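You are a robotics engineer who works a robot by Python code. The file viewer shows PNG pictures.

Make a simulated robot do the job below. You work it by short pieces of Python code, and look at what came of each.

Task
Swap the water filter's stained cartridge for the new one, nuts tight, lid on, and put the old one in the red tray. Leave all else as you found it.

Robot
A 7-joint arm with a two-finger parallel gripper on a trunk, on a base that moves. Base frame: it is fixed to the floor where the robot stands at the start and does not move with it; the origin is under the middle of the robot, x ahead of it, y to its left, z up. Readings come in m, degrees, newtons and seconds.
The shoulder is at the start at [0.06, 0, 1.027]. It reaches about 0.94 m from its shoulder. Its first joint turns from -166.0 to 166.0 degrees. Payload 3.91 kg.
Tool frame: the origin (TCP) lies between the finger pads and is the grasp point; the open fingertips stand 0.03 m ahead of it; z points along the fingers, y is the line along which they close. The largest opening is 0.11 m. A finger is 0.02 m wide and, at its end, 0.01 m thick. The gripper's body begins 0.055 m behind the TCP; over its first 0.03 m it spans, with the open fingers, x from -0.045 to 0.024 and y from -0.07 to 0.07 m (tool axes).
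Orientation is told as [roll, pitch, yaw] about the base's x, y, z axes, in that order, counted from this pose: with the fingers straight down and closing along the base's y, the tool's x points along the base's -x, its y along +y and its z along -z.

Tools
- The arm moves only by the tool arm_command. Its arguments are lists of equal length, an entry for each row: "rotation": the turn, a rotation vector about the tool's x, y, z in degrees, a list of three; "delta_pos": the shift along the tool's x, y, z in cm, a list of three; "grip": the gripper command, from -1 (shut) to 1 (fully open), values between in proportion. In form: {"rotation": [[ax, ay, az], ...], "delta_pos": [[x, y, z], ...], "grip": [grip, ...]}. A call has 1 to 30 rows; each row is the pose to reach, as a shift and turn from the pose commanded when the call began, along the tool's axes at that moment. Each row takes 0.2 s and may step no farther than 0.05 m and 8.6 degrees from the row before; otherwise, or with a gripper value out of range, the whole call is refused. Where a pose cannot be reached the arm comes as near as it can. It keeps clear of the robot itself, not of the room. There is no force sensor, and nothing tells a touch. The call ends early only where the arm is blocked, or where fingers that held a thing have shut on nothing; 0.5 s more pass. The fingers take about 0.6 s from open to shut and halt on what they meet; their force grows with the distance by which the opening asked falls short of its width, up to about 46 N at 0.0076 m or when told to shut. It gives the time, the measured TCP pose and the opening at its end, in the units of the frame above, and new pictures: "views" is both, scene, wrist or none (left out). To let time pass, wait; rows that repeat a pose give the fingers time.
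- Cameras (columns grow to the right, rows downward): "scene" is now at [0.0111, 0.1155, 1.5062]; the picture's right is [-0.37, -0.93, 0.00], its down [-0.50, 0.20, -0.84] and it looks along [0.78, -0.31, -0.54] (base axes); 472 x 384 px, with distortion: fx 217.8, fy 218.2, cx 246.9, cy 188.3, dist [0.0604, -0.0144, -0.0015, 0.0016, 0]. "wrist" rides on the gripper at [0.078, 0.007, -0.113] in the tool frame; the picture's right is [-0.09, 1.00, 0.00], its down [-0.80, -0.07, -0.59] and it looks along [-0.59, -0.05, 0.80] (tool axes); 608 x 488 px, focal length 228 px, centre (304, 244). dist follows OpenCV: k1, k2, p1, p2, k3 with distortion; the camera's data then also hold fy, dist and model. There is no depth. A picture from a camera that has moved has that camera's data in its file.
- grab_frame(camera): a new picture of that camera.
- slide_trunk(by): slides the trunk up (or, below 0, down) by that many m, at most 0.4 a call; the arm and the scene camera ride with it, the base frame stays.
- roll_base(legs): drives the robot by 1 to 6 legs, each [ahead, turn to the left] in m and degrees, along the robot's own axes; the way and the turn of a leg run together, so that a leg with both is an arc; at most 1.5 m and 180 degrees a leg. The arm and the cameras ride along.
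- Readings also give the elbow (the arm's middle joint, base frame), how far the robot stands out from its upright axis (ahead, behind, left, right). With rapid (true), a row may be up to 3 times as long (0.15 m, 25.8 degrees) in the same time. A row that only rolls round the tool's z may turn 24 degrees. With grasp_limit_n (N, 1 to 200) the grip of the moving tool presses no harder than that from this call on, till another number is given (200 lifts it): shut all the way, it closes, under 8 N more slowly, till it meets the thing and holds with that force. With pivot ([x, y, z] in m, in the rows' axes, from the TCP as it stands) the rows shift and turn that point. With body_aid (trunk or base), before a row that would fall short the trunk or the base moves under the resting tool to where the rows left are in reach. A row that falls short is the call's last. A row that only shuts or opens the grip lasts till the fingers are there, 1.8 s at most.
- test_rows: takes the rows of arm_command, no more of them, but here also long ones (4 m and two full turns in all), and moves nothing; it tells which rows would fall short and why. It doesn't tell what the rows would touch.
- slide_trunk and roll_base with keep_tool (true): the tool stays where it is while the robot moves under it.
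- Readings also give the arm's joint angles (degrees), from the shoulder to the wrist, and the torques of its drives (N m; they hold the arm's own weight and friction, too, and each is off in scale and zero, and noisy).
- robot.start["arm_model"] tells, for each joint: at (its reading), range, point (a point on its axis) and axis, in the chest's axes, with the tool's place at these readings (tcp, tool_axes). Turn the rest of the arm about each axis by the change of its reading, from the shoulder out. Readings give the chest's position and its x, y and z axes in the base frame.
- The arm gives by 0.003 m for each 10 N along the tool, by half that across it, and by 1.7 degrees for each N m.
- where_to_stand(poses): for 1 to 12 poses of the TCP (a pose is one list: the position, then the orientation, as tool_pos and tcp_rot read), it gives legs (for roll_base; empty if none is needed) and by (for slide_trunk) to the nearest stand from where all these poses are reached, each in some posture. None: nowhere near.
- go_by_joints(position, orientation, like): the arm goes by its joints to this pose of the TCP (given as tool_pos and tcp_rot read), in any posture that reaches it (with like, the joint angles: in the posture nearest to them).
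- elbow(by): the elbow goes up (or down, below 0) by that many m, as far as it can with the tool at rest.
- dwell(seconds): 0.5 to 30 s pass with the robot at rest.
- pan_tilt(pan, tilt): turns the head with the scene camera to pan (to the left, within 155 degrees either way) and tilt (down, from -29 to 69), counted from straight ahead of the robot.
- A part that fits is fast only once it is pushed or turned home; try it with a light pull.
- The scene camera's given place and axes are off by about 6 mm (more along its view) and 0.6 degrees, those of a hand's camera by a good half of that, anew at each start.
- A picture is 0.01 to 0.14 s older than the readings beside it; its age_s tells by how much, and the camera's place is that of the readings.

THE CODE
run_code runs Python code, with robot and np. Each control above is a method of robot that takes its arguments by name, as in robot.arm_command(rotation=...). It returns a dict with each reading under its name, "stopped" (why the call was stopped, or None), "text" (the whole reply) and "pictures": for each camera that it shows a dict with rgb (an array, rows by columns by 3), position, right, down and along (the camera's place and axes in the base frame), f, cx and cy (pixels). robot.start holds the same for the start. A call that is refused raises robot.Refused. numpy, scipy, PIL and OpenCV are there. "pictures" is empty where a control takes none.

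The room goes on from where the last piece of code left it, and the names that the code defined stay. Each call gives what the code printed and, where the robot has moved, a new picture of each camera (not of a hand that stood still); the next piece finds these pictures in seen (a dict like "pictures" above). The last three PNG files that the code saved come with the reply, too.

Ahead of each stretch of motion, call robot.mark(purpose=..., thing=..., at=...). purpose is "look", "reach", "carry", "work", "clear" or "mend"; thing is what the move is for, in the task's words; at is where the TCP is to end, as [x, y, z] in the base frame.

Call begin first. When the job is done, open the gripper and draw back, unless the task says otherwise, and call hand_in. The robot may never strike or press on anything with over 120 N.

Request:
begin()

```text
The code runs in /workdir/runs/start0.
clock: 0.0
tool_pos: [0.3064, -0.2733, 1.1311]
tcp_rot: [0.0, 0.1, 0.0]
width: 0.11
joint angles: [-24.0, -5.7, -67.8, 109.9, -5.5, 72.4, -42.0]
joint torques: [0.23, -2.63, 0.55, -8.56, 0.1, 0.04, -0.1]
elbow: [0.0555, -0.0416, 1.4081]
trunk travel left (down, up): [-0.472, 0.138]
robot x, y, heading: [0.0003, 0.0002, 0.1]
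stands out: [0.362, 0.25, 0.258, 0.345]
chest position: [-0.0004, 0.0004, 1.0272]
chest axes: [[1.0, 0.0, 0.0], [0.0, 1.0, 0.0], [0.0, 0.0, 1.0]]
head pan, tilt: [-21.6, 32.8]
at 0 s; pictures: scene, wrist
```

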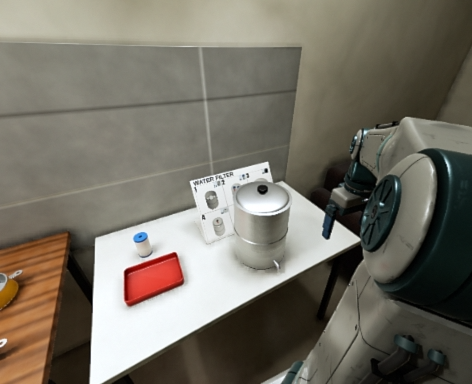

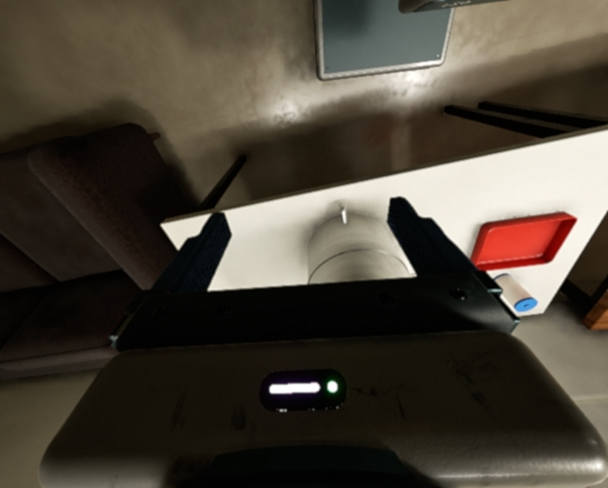

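```python
from PIL import Image
import cv2
s=robot.start
print(s.keys())
print(s['arm_model'])
for k,p in s['pictures'].items():
    print(k,{a:b for a,b in p.items() if a!='rgb'})
im=s['pictures']['scene']['rgb']
Image.fromarray(im[140:320,100:320]).resize((1320,1080),Image.BICUBIC).save('a.png')
Image.fromarray(im[155:255,180:300]).resize((1200,1000),Image.LANCZOS).save('b.png')
```

```text
dict_keys(['stopped', 'text', 'clock', 'tool_pos', 'tcp_rot', 'width', 'joint angles', 'joint torques', 'elbow', 'trunk travel left (down, up)', 'robot x, y, heading', 'stands out', 'chest position', 'chest axes', 'head pan, tilt', 'pictures', 'arm_model'])
{'at': [-24.04, -5.7, -67.78, 109.89, -5.54, 72.37, -41.96], 'range': [[-164.0, 164.0], [-84.0, 118.0], [-147.0, 147.0], [2.0, 147.0], [-164.0, 164.0], [-115.0, 115.0], [-172.0, 172.0]], 'point': [[0.06, 0.0, -0.1599], [0.06, 0.0, 0.0001], [0.0497, -0.0046, 0.1135], [0.0528, -0.0415, 0.3796], [0.1382, -0.1232, 0.3815], [0.3069, -0.2748, 0.3093], [0.3069, -0.2748, 0.2393]], 'axis': [[0.0, 0.0, -1.0], [-0.4074, 0.9133, 0.0], [-0.0907, -0.0404, 0.9951], [0.6871, 0.7207, 0.0919], [0.7087, -0.637, -0.3032], [0.6685, 0.7437, -0.0001], [-0.0003, 0.0001, -1.0]], 'slides': [False, False, False, False, False, False, False], 'tcp': [0.3068, -0.2748, 0.1043], 'tool_axes': [[-1.0, -0.0001, 0.0003], [-0.0001, 1.0, 0.0001], [-0.0003, 0.0001, -1.0]]}
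scene {'position': array([0.0111, 0.1155, 1.5062]), 'right': array([-0.3675, -0.93  ,  0.    ]), 'down': array([-0.504 ,  0.1991, -0.8405]), 'along': array([ 0.7816, -0.3089, -0.5419]), 'f': 217.8, 'cx': 246.9, 'cy': 188.3, 'fy': 218.2, 'dist': array([ 0.0604, -0.0144, -0.0015,  0.0016,  0.    ]), 'model': 'radial', 'age_s': 0.035}
wrist {'position': array([ 0.2275, -0.269 ,  1.2453]), 'right': array([8.770e-02, 9.961e-01, 2.000e-04]), 'down': array([ 0.801 , -0.0706,  0.5945]), 'along': array([ 0.5922, -0.052 , -0.8042]), 'f': 228.4, 'cx': 304.0, 'cy': 244.0, 'age_s': 0.051}
at 0 s; pictures: a.png, b.png
```

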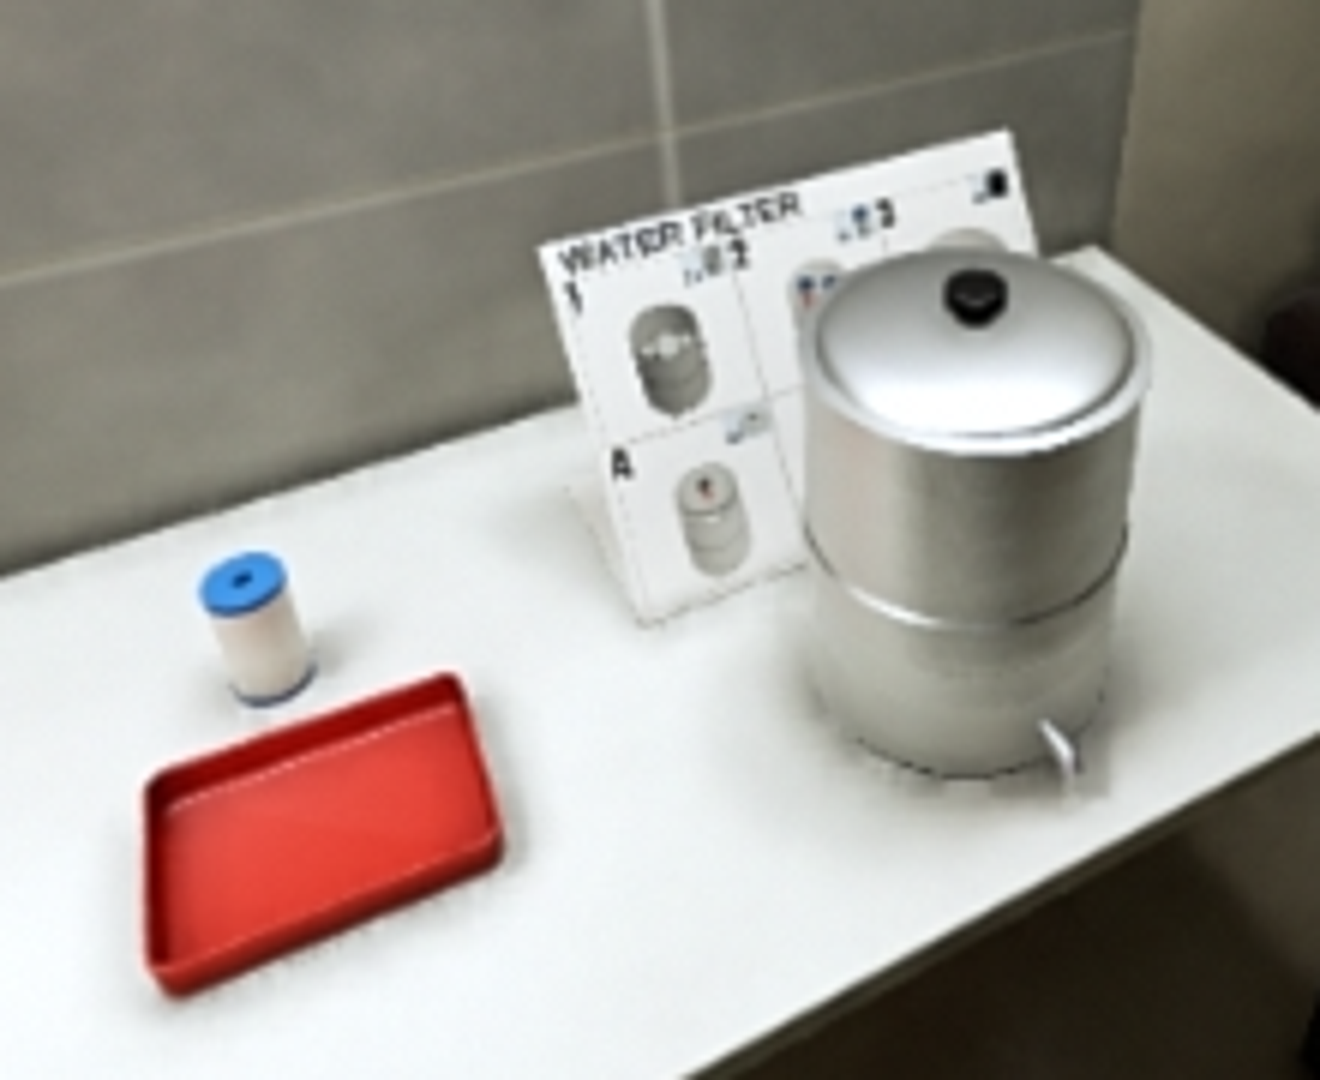

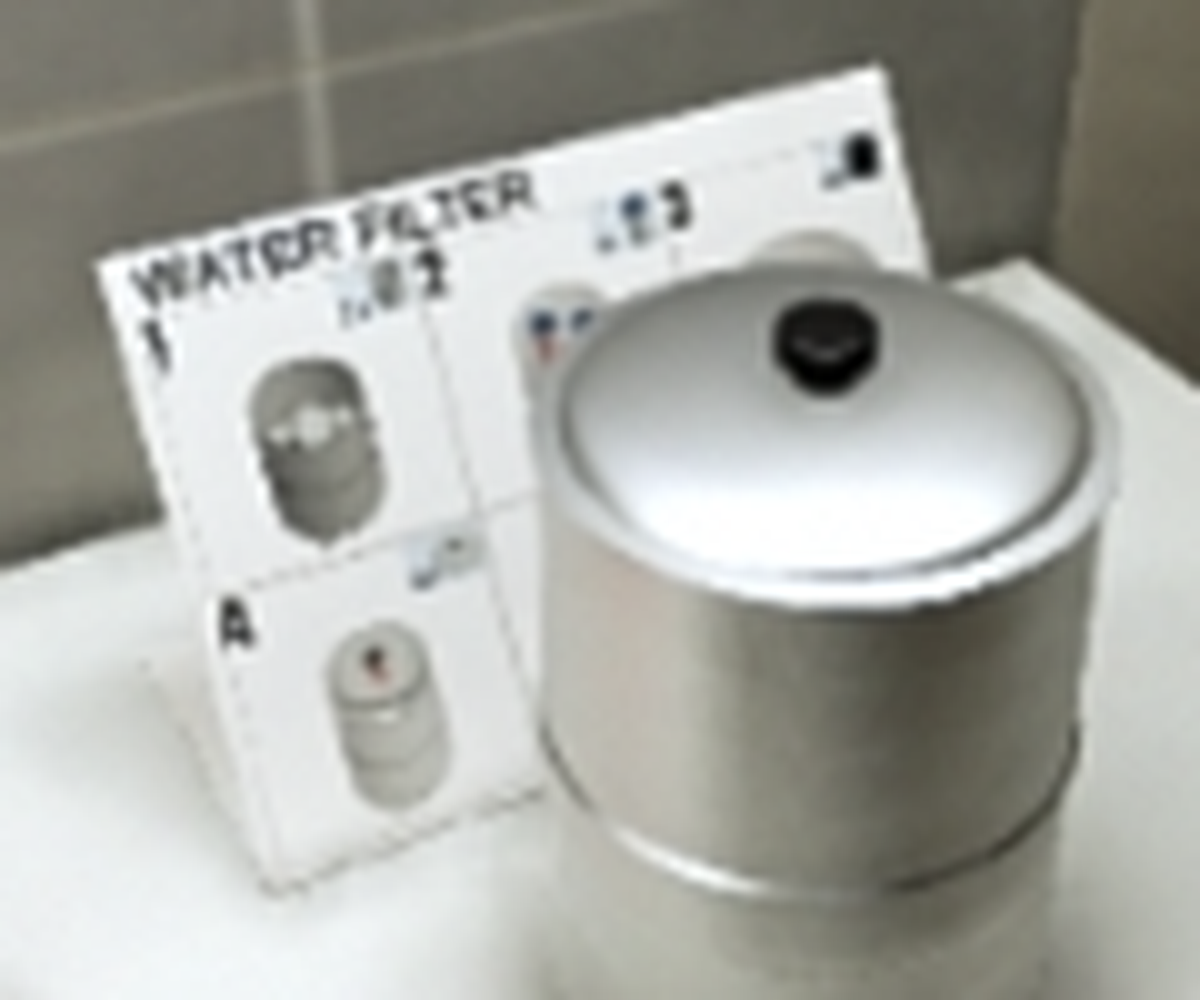

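```python
from scipy.spatial.transform import Rotation as Rot
from scipy.optimize import least_squares
np.set_printoptions(precision=4,suppress=True)
def K_(p): return np.array([[p['f'],0,p['cx']],[0,p.get('fy',p['f']),p['cy']],[0,0,1.]])
def D_(p): return np.array(p.get('dist',np.zeros(5)),float)
def Rc(p): return np.stack([p['right'],p['down'],p['along']],1)
def ray(p,u,v):
    x=cv2.undistortPoints(np.array([[[u,v]]],float),K_(p),D_(p))[0,0]
    d=Rc(p)@np.array([x[0],x[1],1]); return np.array(p['position'],float),d/np.linalg.norm(d)
def proj(p,X):
    X=np.atleast_2d(X).astype(float); c=(X-p['position'])@Rc(p)
    return cv2.projectPoints(c,np.zeros(3),np.zeros(3),K_(p),D_(p))[0][:,0]
def atz(p,u,v,z):
    o,d=ray(p,u,v); return o+d*(z-o[2])/d[2]
def tri(obs):
    A=np.zeros((3,3));b=np.zeros(3)
    for p,u,v in obs:
        o,d=ray(p,u,v);M=np.eye(3)-np.outer(d,d);A+=M;b+=M@o
    X=np.linalg.solve(A,b)
    return X,[np.round(proj(p,X)[0]-[u,v],1) for p,u,v in obs]
def zoom(p,x0,y0,x1,y1,k,name,pts=None,grid=10,gamma=1.0):
    im=p['rgb'] if isinstance(p,dict) else p
    im=np.asarray(im)
    c=cv2.resize(im[y0:y1,x0:x1].astype(np.float32),None,fx=k,fy=k,interpolation=cv2.INTER_CUBIC)
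    c=(255*(np.clip(c,0,255)/255)**gamma).astype(np.uint8).copy()
    if grid:
        for x in range((x0//grid+1)*grid,x1,grid):
            X=int((x-x0+.5)*k); cv2.line(c,(X,0),(X,8),(255,255,0),1); cv2.putText(c,str(x),(X-12,20),0,.4,(255,80,255),1)
            for y in range((y0//grid+1)*grid,y1,grid):
                cv2.circle(c,(X,int((y-y0+.5)*k)),1,(0,200,0),-1)
        for y in range((y0//grid+1)*grid,y1,grid):
            Y=int((y-y0+.5)*k); cv2.line(c,(0,Y),(8,Y),(255,255,0),1); cv2.putText(c,str(y),(10,Y+4),0,.4,(255,80,255),1)
    if pts is not None:
        for u,v in pts:
            if abs(u)<5000 and abs(v)<5000: cv2.circle(c,(int((u-x0+.5)*k),int((v-y0+.5)*k)),2,(255,0,255),-1)
    Image.fromarray(c).save(name)
def avg(cam,n=6):
    ps=[robot.grab_frame(camera=cam)['pictures'][cam] for i in range(n)]
    p=dict(ps[-1]);p['rgb']=np.mean([q['rgb'].astype(float) for q in ps],0);return p
S0=avg('scene');W0=avg('wrist')
zoom(S0,80,210,220,320,9,'a.png')
zoom(W0,450,190,608,330,8,'b.png')
zoom(S0,180,150,370,290,7,'c.png')
```

```text
at 0 s; pictures: a.png, b.png, c.png
```

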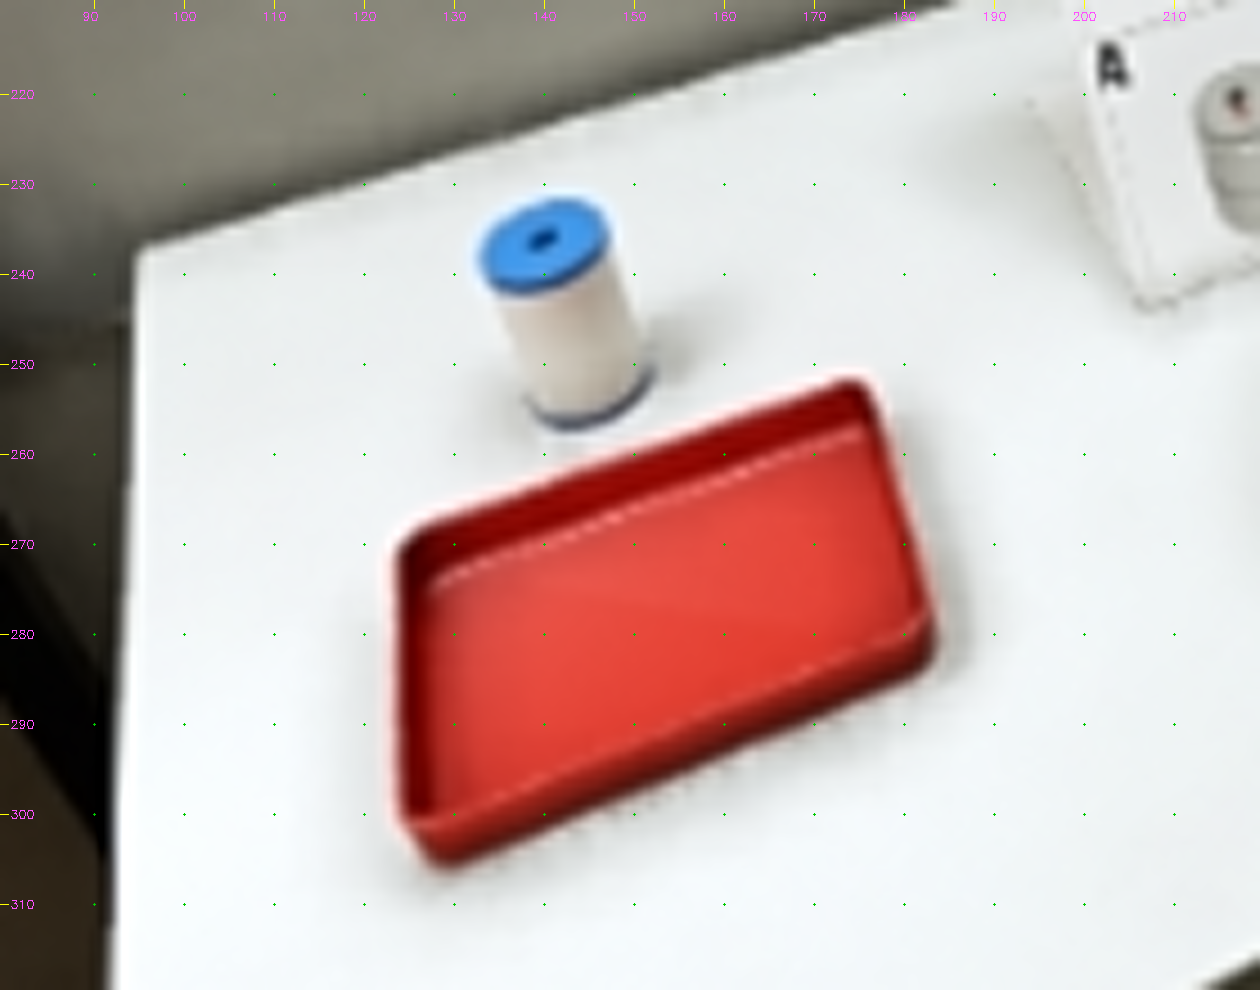

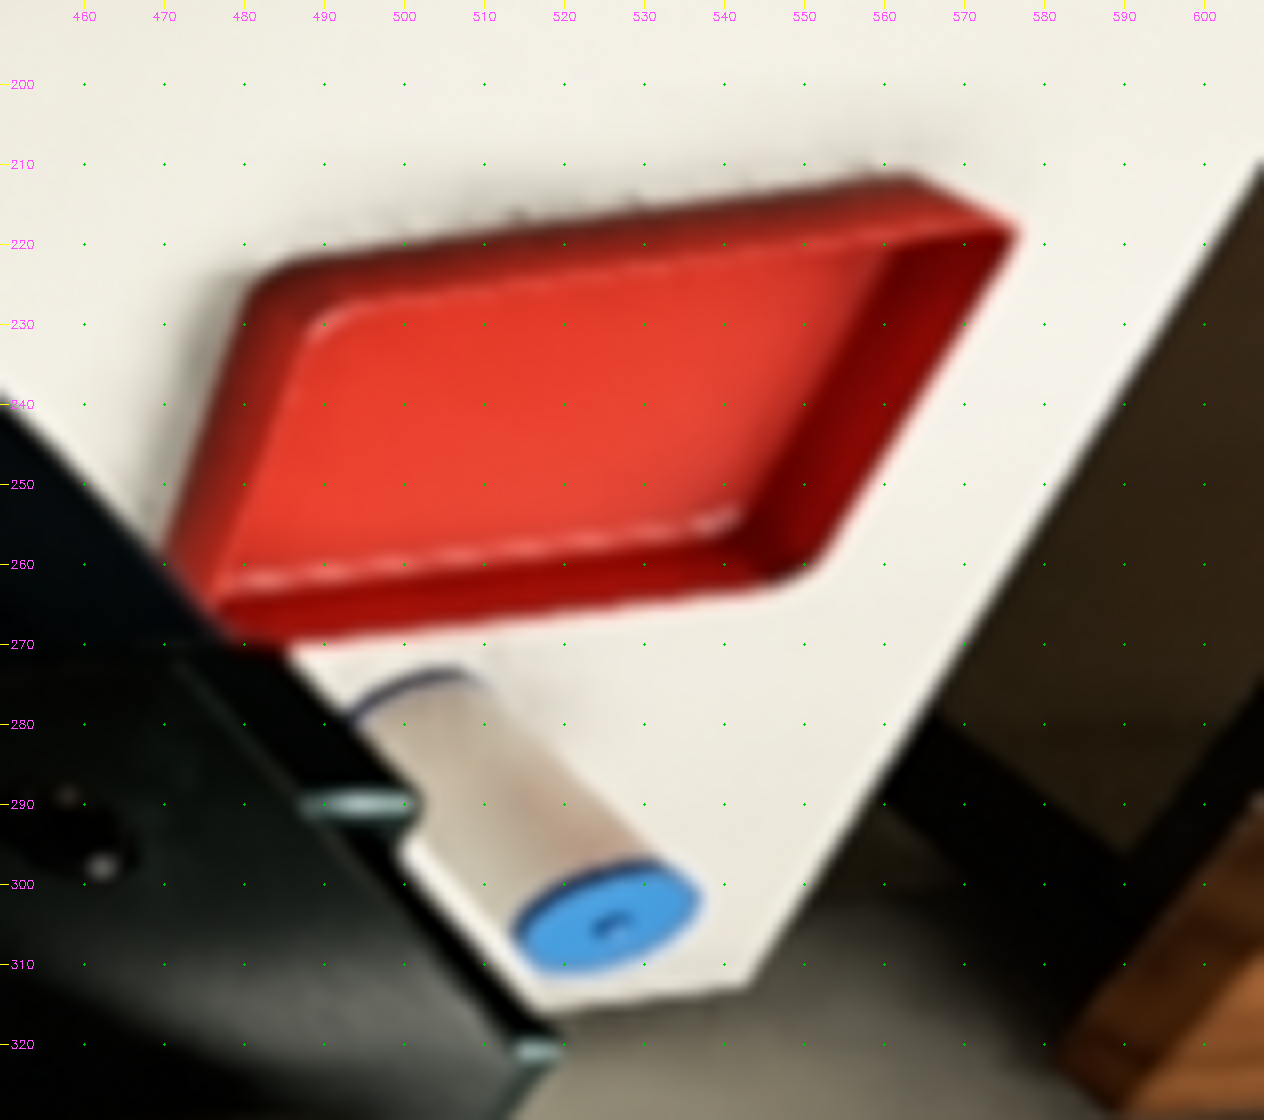

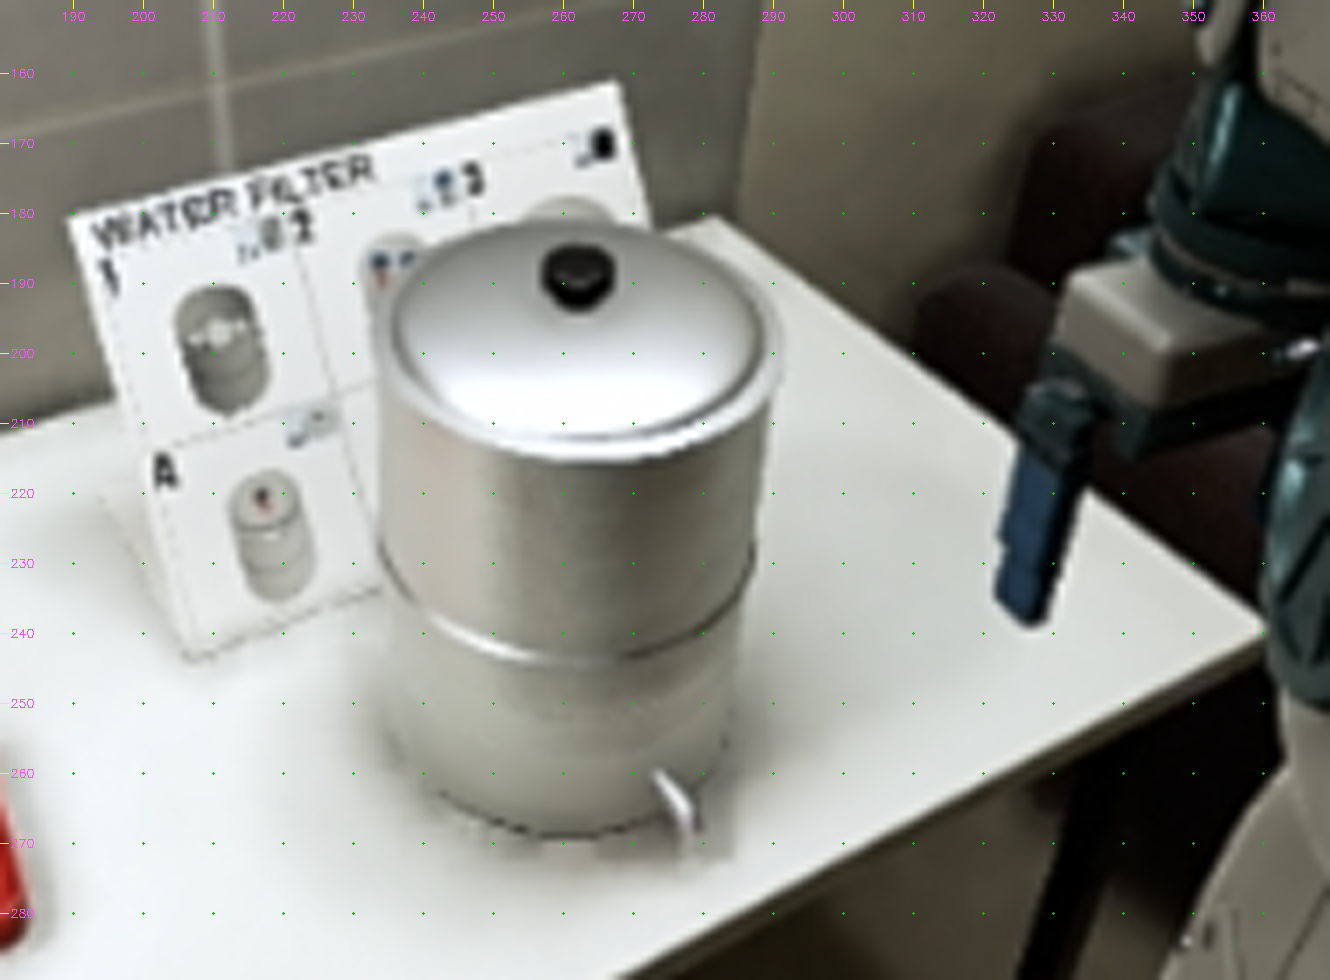

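```python
print('cart top',tri([(S0,139.8,236.1),(W0,525.8,305)]))
print('table corner',tri([(S0,94.5,237.3),(W0,543,312.8)]))
print('table corner2',tri([(S0,361,240),(W0,160,223)]))
print('tray',tri([(S0,125,301),(W0,576,218)]))
for z in (0.70,0.72,.74):
    print(z,[atz(S0,u,v,z) for u,v in [(94.5,237.3),(281.5,180.5),(361,240),(267,289),(261,269),(207,244),(234,234),(193,220)]])
    print([atz(W0,u,v,z) for u,v in [(543,312.8),(160,223),(607,130)]])
zoom(W0,150,170,450,300,4,'b.png',grid=20)
```

```text
cart top (array([0.7793, 0.2839, 0.8491]), [array([0. , 0.7]), array([0.1, 1. ])])
table corner (array([0.9639, 0.4999, 0.7515]), [array([0. , 0.7]), array([0.1, 0.9])])
table corner2 (array([ 0.527 , -0.6964,  0.6983]), [array([1. , 0.6]), array([1.3, 1.3])])
tray (array([0.5522, 0.3391, 0.7833]), [array([0.2, 1. ]), array([0.1, 1.3])])
0.7 [array([1.0339, 0.5269, 0.7   ]), array([ 1.1785, -0.6142,  0.7   ]), array([ 0.5305, -0.6934,  0.7   ]), array([ 0.4623, -0.148 ,  0.7   ]), array([ 0.554 , -0.1644,  0.7   ]), array([0.7798, 0.0211, 0.7   ]), array([ 0.7952, -0.1229,  0.7   ]), array([0.982, 0.054, 0.7  ])]
[array([1.0349, 0.5766, 0.7   ]), array([ 0.5216, -0.6966,  0.7   ]), array([0.3805, 0.3774, 0.7   ])]
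0.72 [array([1.0085, 0.5167, 0.72  ]), array([ 1.1495, -0.5961,  0.72  ]), array([ 0.5176, -0.6734,  0.72  ]), array([ 0.4511, -0.1414,  0.72  ]), array([ 0.5406, -0.1574,  0.72  ]), array([0.7608, 0.0234, 0.72  ]), array([ 0.7757, -0.117 ,  0.72  ]), array([0.9579, 0.0555, 0.72  ])]
[array([1.0053, 0.5456, 0.72  ]), array([ 0.5108, -0.6809,  0.72  ]), array([0.3749, 0.3537, 0.72  ])]
0.74 [array([0.9832, 0.5065, 0.74  ]), array([ 1.1206, -0.578 ,  0.74  ]), array([ 0.5047, -0.6533,  0.74  ]), array([ 0.4399, -0.1349,  0.74  ]), array([ 0.5271, -0.1505,  0.74  ]), array([0.7417, 0.0258, 0.74  ]), array([ 0.7563, -0.1111,  0.74  ]), array([0.9338, 0.0571, 0.74  ])]
[array([0.9757, 0.5146, 0.74  ]), array([ 0.5   , -0.6652,  0.74  ]), array([0.3692, 0.33  , 0.74  ])]
at 0 s; pictures: b.png
```

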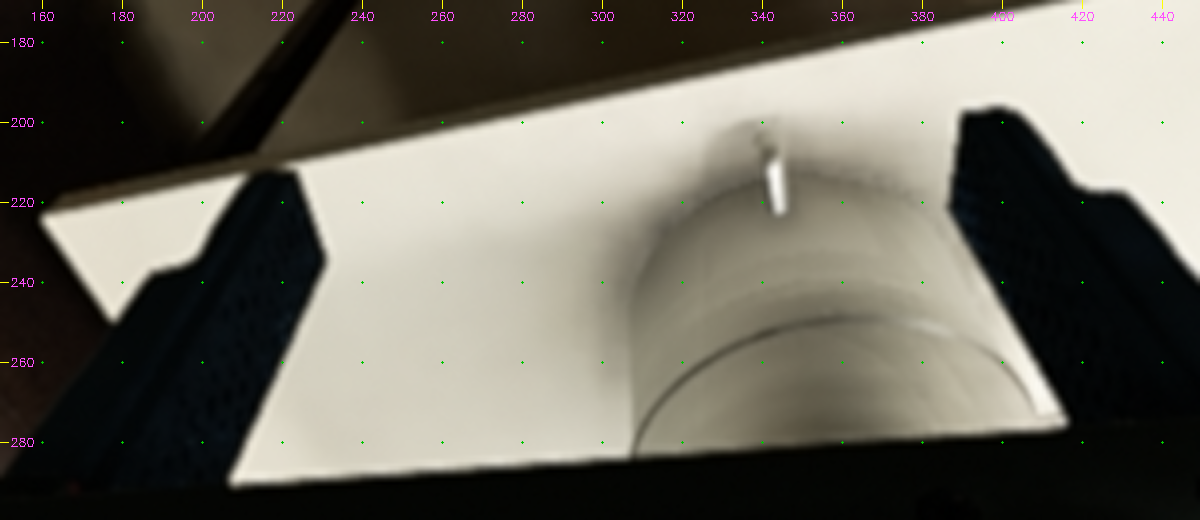

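```python
def circ(c,r,z,n=360):
    t=np.linspace(0,2*np.pi,n,endpoint=False);return np.stack([c[0]+r*np.cos(t),c[1]+r*np.sin(t),np.full(n,z)],1)
def cres(p,pts,c,r,z):
    P=proj(p,circ(c,r,z,720)).astype(np.float32)
    return [cv2.pointPolygonTest(P,(float(u),float(v)),True) for u,v in pts]
sb=[(242.5,262.8),(249,267),(255,268.7),(262,269.3),(270,267.7),(281,260.5),(283.3,255)]
sm=[(234.3,228.5),(238,235.3),(245,240.5),(268,243.3),(277,240.3),(284,234.7),(287,228)]
st=[(233.3,198),(238,208.5),(248,213.5),(262,215.3),(274,214),(284,209.8),(291.3,198),(280,185.5),(262,181),(246,184)]
wb=[(320,222),(334,214.5),(352,212.5),(366,214),(380,219)]
wm=[(308.5,281),(316,266.5),(330,256),(345,250.5),(365,248.7),(392,255),(403,263),(408,271)]
def f(x):
    c=x[:2];r,zb,zm,zt,rt,rm=x[2:]
    return np.r_[cres(S0,sb,c,r,zb),cres(S0,sm,c,rm,zm),cres(S0,st,c,rt,zt),cres(W0,wb,c,r,zb),cres(W0,wm,c,rm,zm)]
o=least_squares(f,[.61,-.19,.1,.75,.88,1.0,.105,.1],diff_step=1e-3);print(o.x,np.round(o.fun,1))
c=o.x[:2]
for z in np.arange(1.0,1.1,.01): print(round(z,2),proj(S0,[c[0],c[1],z]))
print([atz(S0,u,v,.75) for u,v in [(94.5,237.3),(281.5,180.5),(361,240),(267,289),(207,244),(234,234),(193,220),(145,251.5)]])
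print([atz(S0,u,v,.78) for u,v in [(125,301),(124,269),(175,251),(183,278)]])
```

```text
[ 0.6177 -0.1846  0.1162  0.7603  0.8943  1.0344  0.1098  0.1108] [ 1.1  0.6  0.6  0.6  1.   1.3  2.1  0.3  0.3  0.4  1.3  1.5  1.4  0.9
  0.6 -0.9 -0.6  0.1  0.3  0.5  0.  -0.2 -0.5  0.2 -1.3 -1.5 -0.2 -0.2
 -1.4  0.1 -1.1 -1.2 -0.8  0.1  0.3 -0.2 -0.7]
1.0 [[261.4531 203.8659]]
1.01 [[261.5464 201.7709]]
1.02 [[261.6411 199.6489]]
1.03 [[261.7373 197.4991]]
1.04 [[261.835 195.321]]
1.05 [[261.9343 193.1139]]
1.06 [[262.0352 190.8772]]
1.07 [[262.1377 188.6102]]
1.08 [[262.2419 186.3122]]
1.09 [[262.3478 183.9824]]
1.1 [[262.4555 181.6201]]
[array([0.9705, 0.5014, 0.75  ]), array([ 1.1061, -0.5689,  0.75  ]), array([ 0.4983, -0.6433,  0.75  ]), array([ 0.4343, -0.1316,  0.75  ]), array([0.7322, 0.0269, 0.75  ]), array([ 0.7466, -0.1081,  0.75  ]), array([0.9218, 0.0578, 0.75  ]), array([0.7913, 0.2871, 0.75  ])]
[array([0.5587, 0.3409, 0.78  ]), array([0.6988, 0.3539, 0.78  ]), array([0.7157, 0.1642, 0.78  ]), array([0.5727, 0.15  , 0.78  ])]
at 0 s; pictures: none, as the robot has not moved
```

```python
print(robot.where_to_stand(poses=[[.617,-.185,1.2,0,0,0],[.617,-.185,.98,0,0,0],[.66,-.46,.79,0,0,0],[.785,.285,.83,0,0,0],[.64,.25,.84,0,0,0],[.55,.04,.78,0,0,0]])['text'])
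for z in (.1,.2,.3): print(z,atz(W0,320,80,z),atz(W0,443,67,z))
for z in (.5,.6,.7,.8): print(z,atz(W0,402,12,z),atz(W0,500,0,z))
zoom(S0,0,0,472,384,2.5,'a.png',grid=50,gamma=.6)
zoom(W0,0,0,608,488,2,'b.png',grid=50,gamma=.6)
```

```text
legs: [[0.0, -18.4], [0.2372, 0.0], [0.0, 18.4]]
by: 0.0
0.1 [ 0.2491 -0.2053  0.1   ] [0.25   0.2824 0.1   ]
0.2 [ 0.2472 -0.2109  0.2   ] [0.248  0.2342 0.2   ]
0.3 [ 0.2453 -0.2164  0.3   ] [0.2461 0.1861 0.3   ]
0.5 [ 0.1302 -0.0323  0.5   ] [0.13   0.1858 0.5   ]
0.6 [ 0.1433 -0.0641  0.6   ] [0.1431 0.1248 0.6   ]
0.7 [ 0.1563 -0.0958  0.7   ] [0.1562 0.0638 0.7   ]
0.8 [ 0.1694 -0.1276  0.8   ] [0.1693 0.0027 0.8   ]
at 0 s; pictures: scene, wrist, a.png, b.png
```

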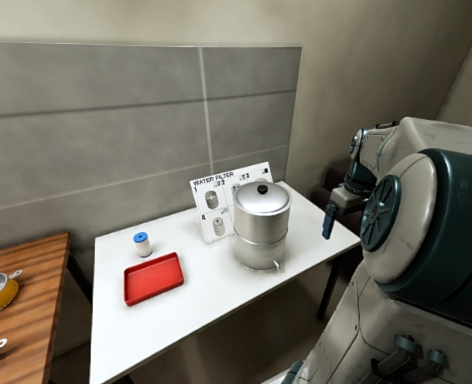

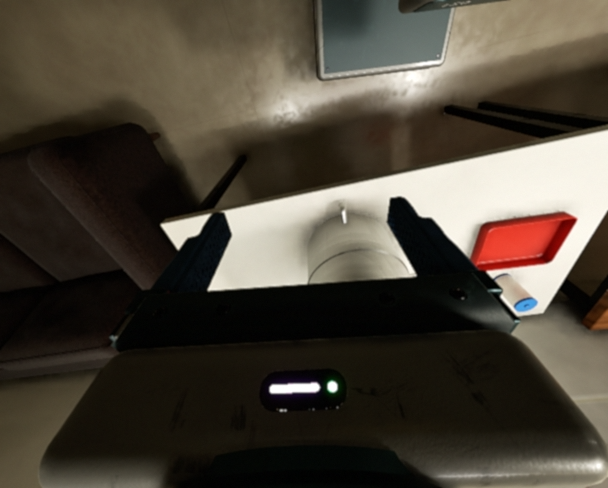

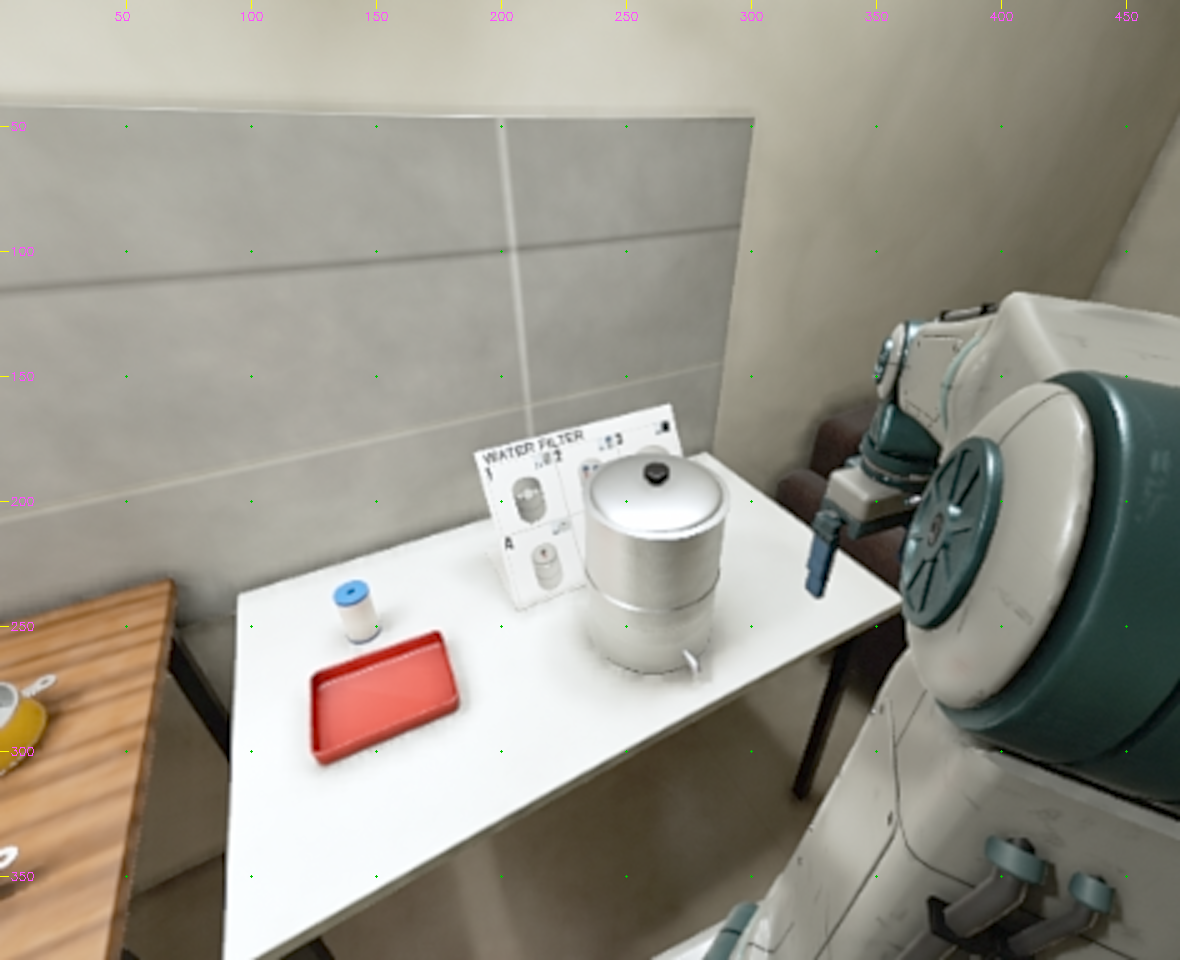

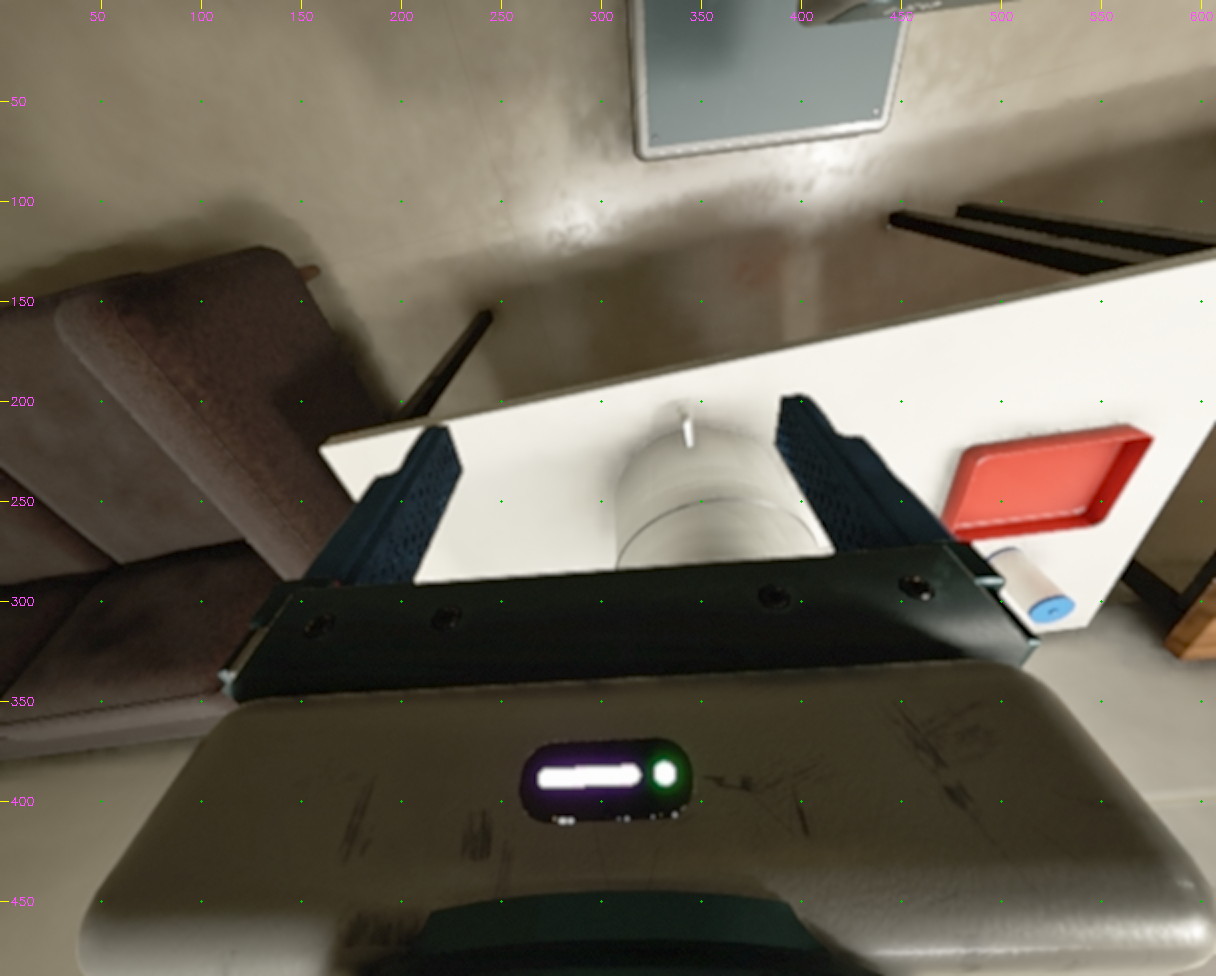

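```python
robot.mark(purpose='reach',thing='lid of the water filter',at=[0.466,-0.273,1.231])
r=robot.slide_trunk(by=0.10);print(r['stopped'])
r=robot.roll_base(legs=[[0.16,0]]);print(r['text'])
S1=avg('scene');W1=avg('wrist')
zoom(S1,190,190,350,340,7,'a.png')
zoom(W1,230,130,480,300,5,'b.png')
```

```text
None
clock: 3.6
tool_pos: [0.4683, -0.2754, 1.2316]
tcp_rot: [0.0, 0.1, 0.0]
width: 0.11
joint angles: [-24.4, -5.7, -68.1, 109.9, -5.6, 72.3, -41.9]
joint torques: [0.32, -2.87, 0.6, -8.61, 0.0, 0.0, -0.04]
elbow: [0.2161, -0.0417, 1.5087]
trunk travel left (down, up): [-0.573, 0.037]
robot x, y, heading: [0.1623, -0.0005, 0.0]
stands out: [0.362, 0.25, 0.258, 0.345]
chest position: [0.1605, -0.0004, 1.1271]
chest axes: [[1.0, -0.0005, 0.0002], [0.0005, 1.0, 0.0], [-0.0002, 0.0, 1.0]]
head pan, tilt: [-21.6, 32.8]
at 4 s; pictures: scene, wrist, a.png, b.png
```

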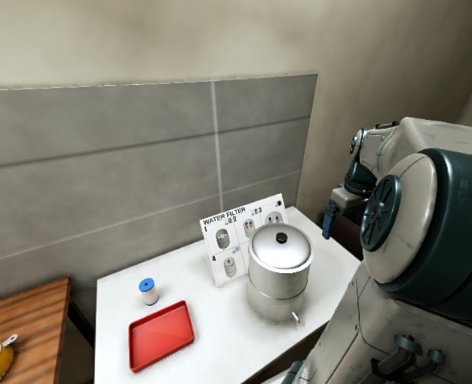

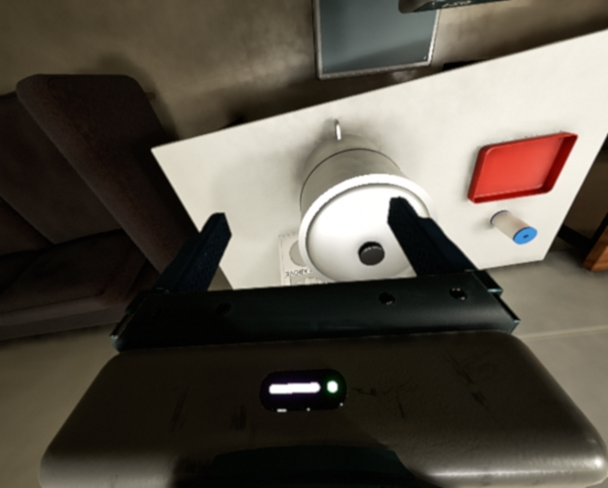

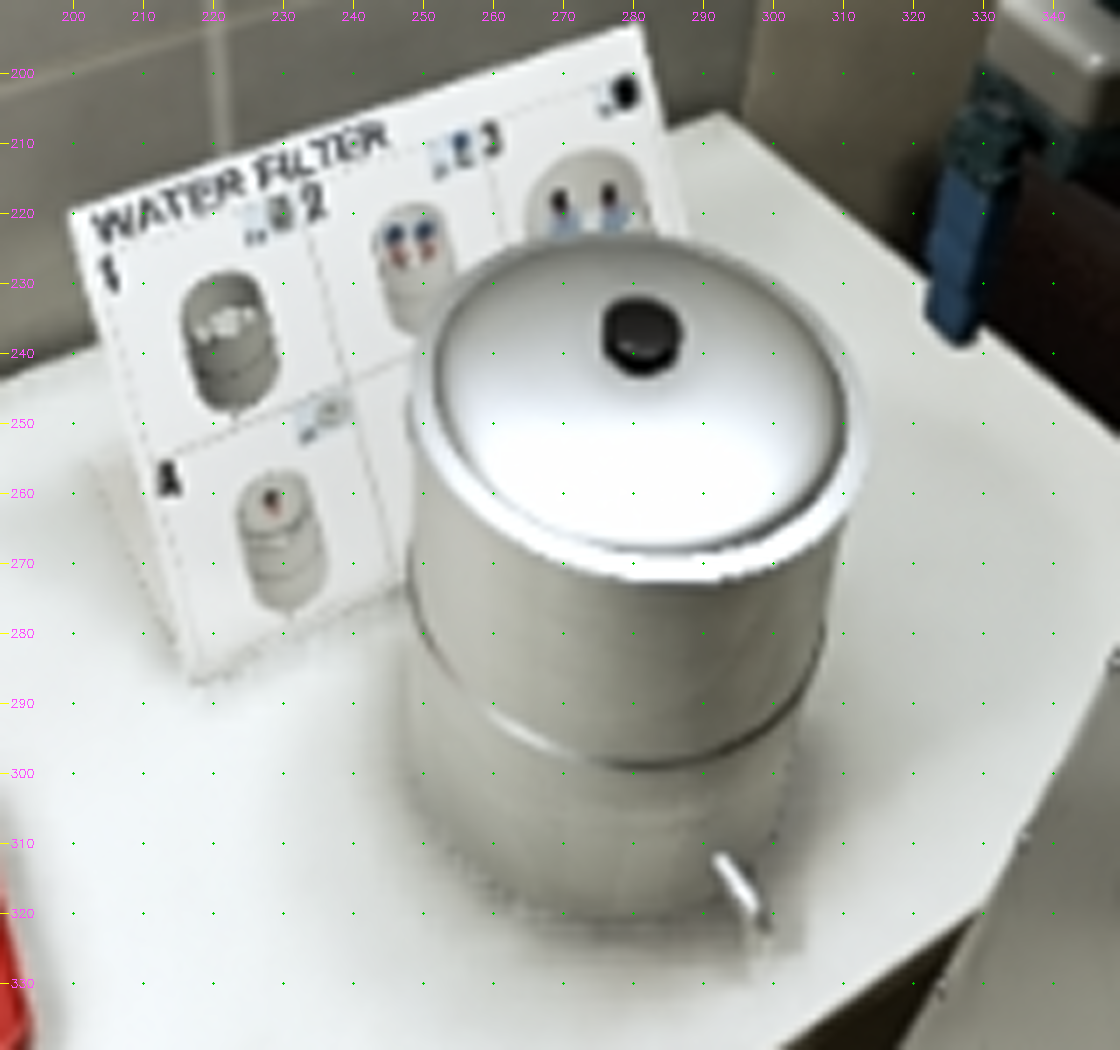

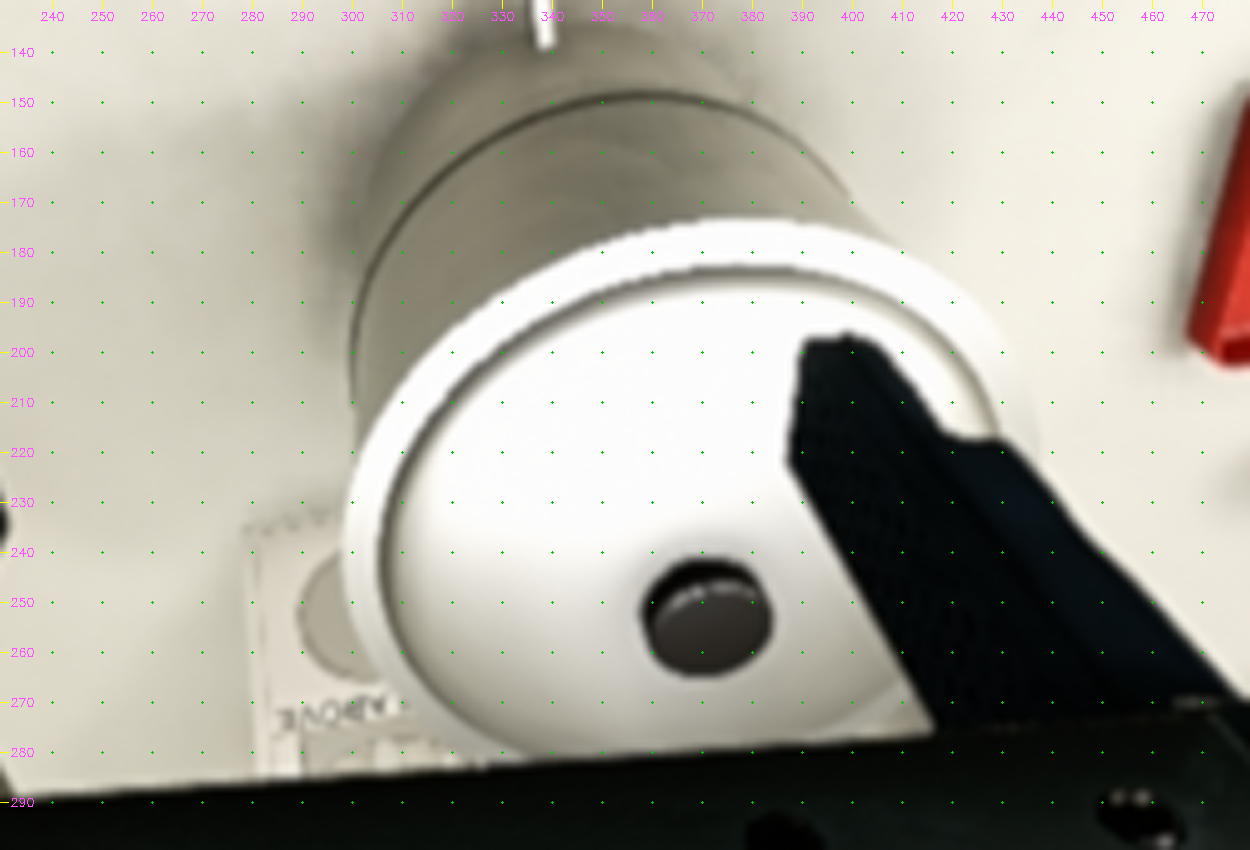

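```python
kn,e=tri([(W1,372,255.5),(S1,281.3,236.2),(S0,262.2,187)]);print(kn,e)
print('knob dia',np.linalg.norm(atz(W1,360,257,kn[2])-atz(W1,384.3,254,kn[2])))
w1t=[(298.3,238),(301.5,221),(310,205.5),(320,195.5),(340,181.3),(360,174.5),(378,173),(400,176.5),(420,186.5),(430,198),(301,258)]
s1t=[(248.3,242),(252,256),(262,266),(275,271.5),(290,272.7),(302,269.3),(310,261),(314,250),(300,229.5),(277,223),(260,227)]
def f(x): return np.r_[cres(W1,w1t,x[:2],x[2],x[3]),cres(S1,s1t,x[:2],x[2],x[3]),cres(S0,st,x[:2],x[2],x[3])]
o=least_squares(f,[.617,-.185,.11,1.03],diff_step=1e-3);print(o.x,np.round(o.fun,1))
print('table',tri([(W0,160,223),(W1,151,149)]),tri([(W0,543,312.8),(W1,543,260.5),(S0,94.5,237.3),(S1,97,278)]),tri([(S0,281.5,180.5),(S1,292.5,205.5)]))
print('card',atz(W1,278,235,.75),tri([(S0,189,180.5),(S1,199,219.5)]),tri([(S0,268,161),(S1,280.5,193)]))
zoom(W1,450,110,608,280,6,'b.png')
zoom(S1,80,250,220,384,7,'a.png')
zoom(W1,340,225,400,280,16,'c.png',grid=5,gamma=.6)
```

```text
[ 0.6185 -0.185   1.0762] [array([0.1, 1. ]), array([0.1, 0.4]), array([0. , 0.1])]
knob dia 0.036318441281845325
[ 0.6169 -0.1866  0.1121  1.0358] [ 0.3 -0.1 -0.5 -0.1 -1.1 -1.2 -0.7 -0.2 -0.4 -0.  -1.1 -0.4  0.5  0.7
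  1.1  1.4  1.6  2.7  1.1  0.  -0.2 -0.2  0.7 -1.  -0.7  0.1  0.6  1.1
  1.3  0.7  0.   0.7]
table (array([ 0.5059, -0.6736,  0.7292]), [array([ 0.1, -0. ]), array([-0.1, -0. ])]) (array([0.9672, 0.4996, 0.7516]), [array([-0.5,  1.5]), array([0.1, 0.6]), array([0.2, 0.1]), array([-0.6,  1.8])]) (array([ 1.1175, -0.5768,  0.7423]), [array([ 0.1, -0. ]), array([-0.1,  0.1])])
card [ 0.7839 -0.3859  0.75  ] (array([0.8933, 0.0462, 1.0026]), [array([ 0.2, -0. ]), array([-0.2,  0.1])]) (array([ 0.9427, -0.3703,  1.0025]), [array([-0.3,  0.1]), array([ 0.4, -0.1])])
at 4 s; pictures: b.png, a.png, c.png
```

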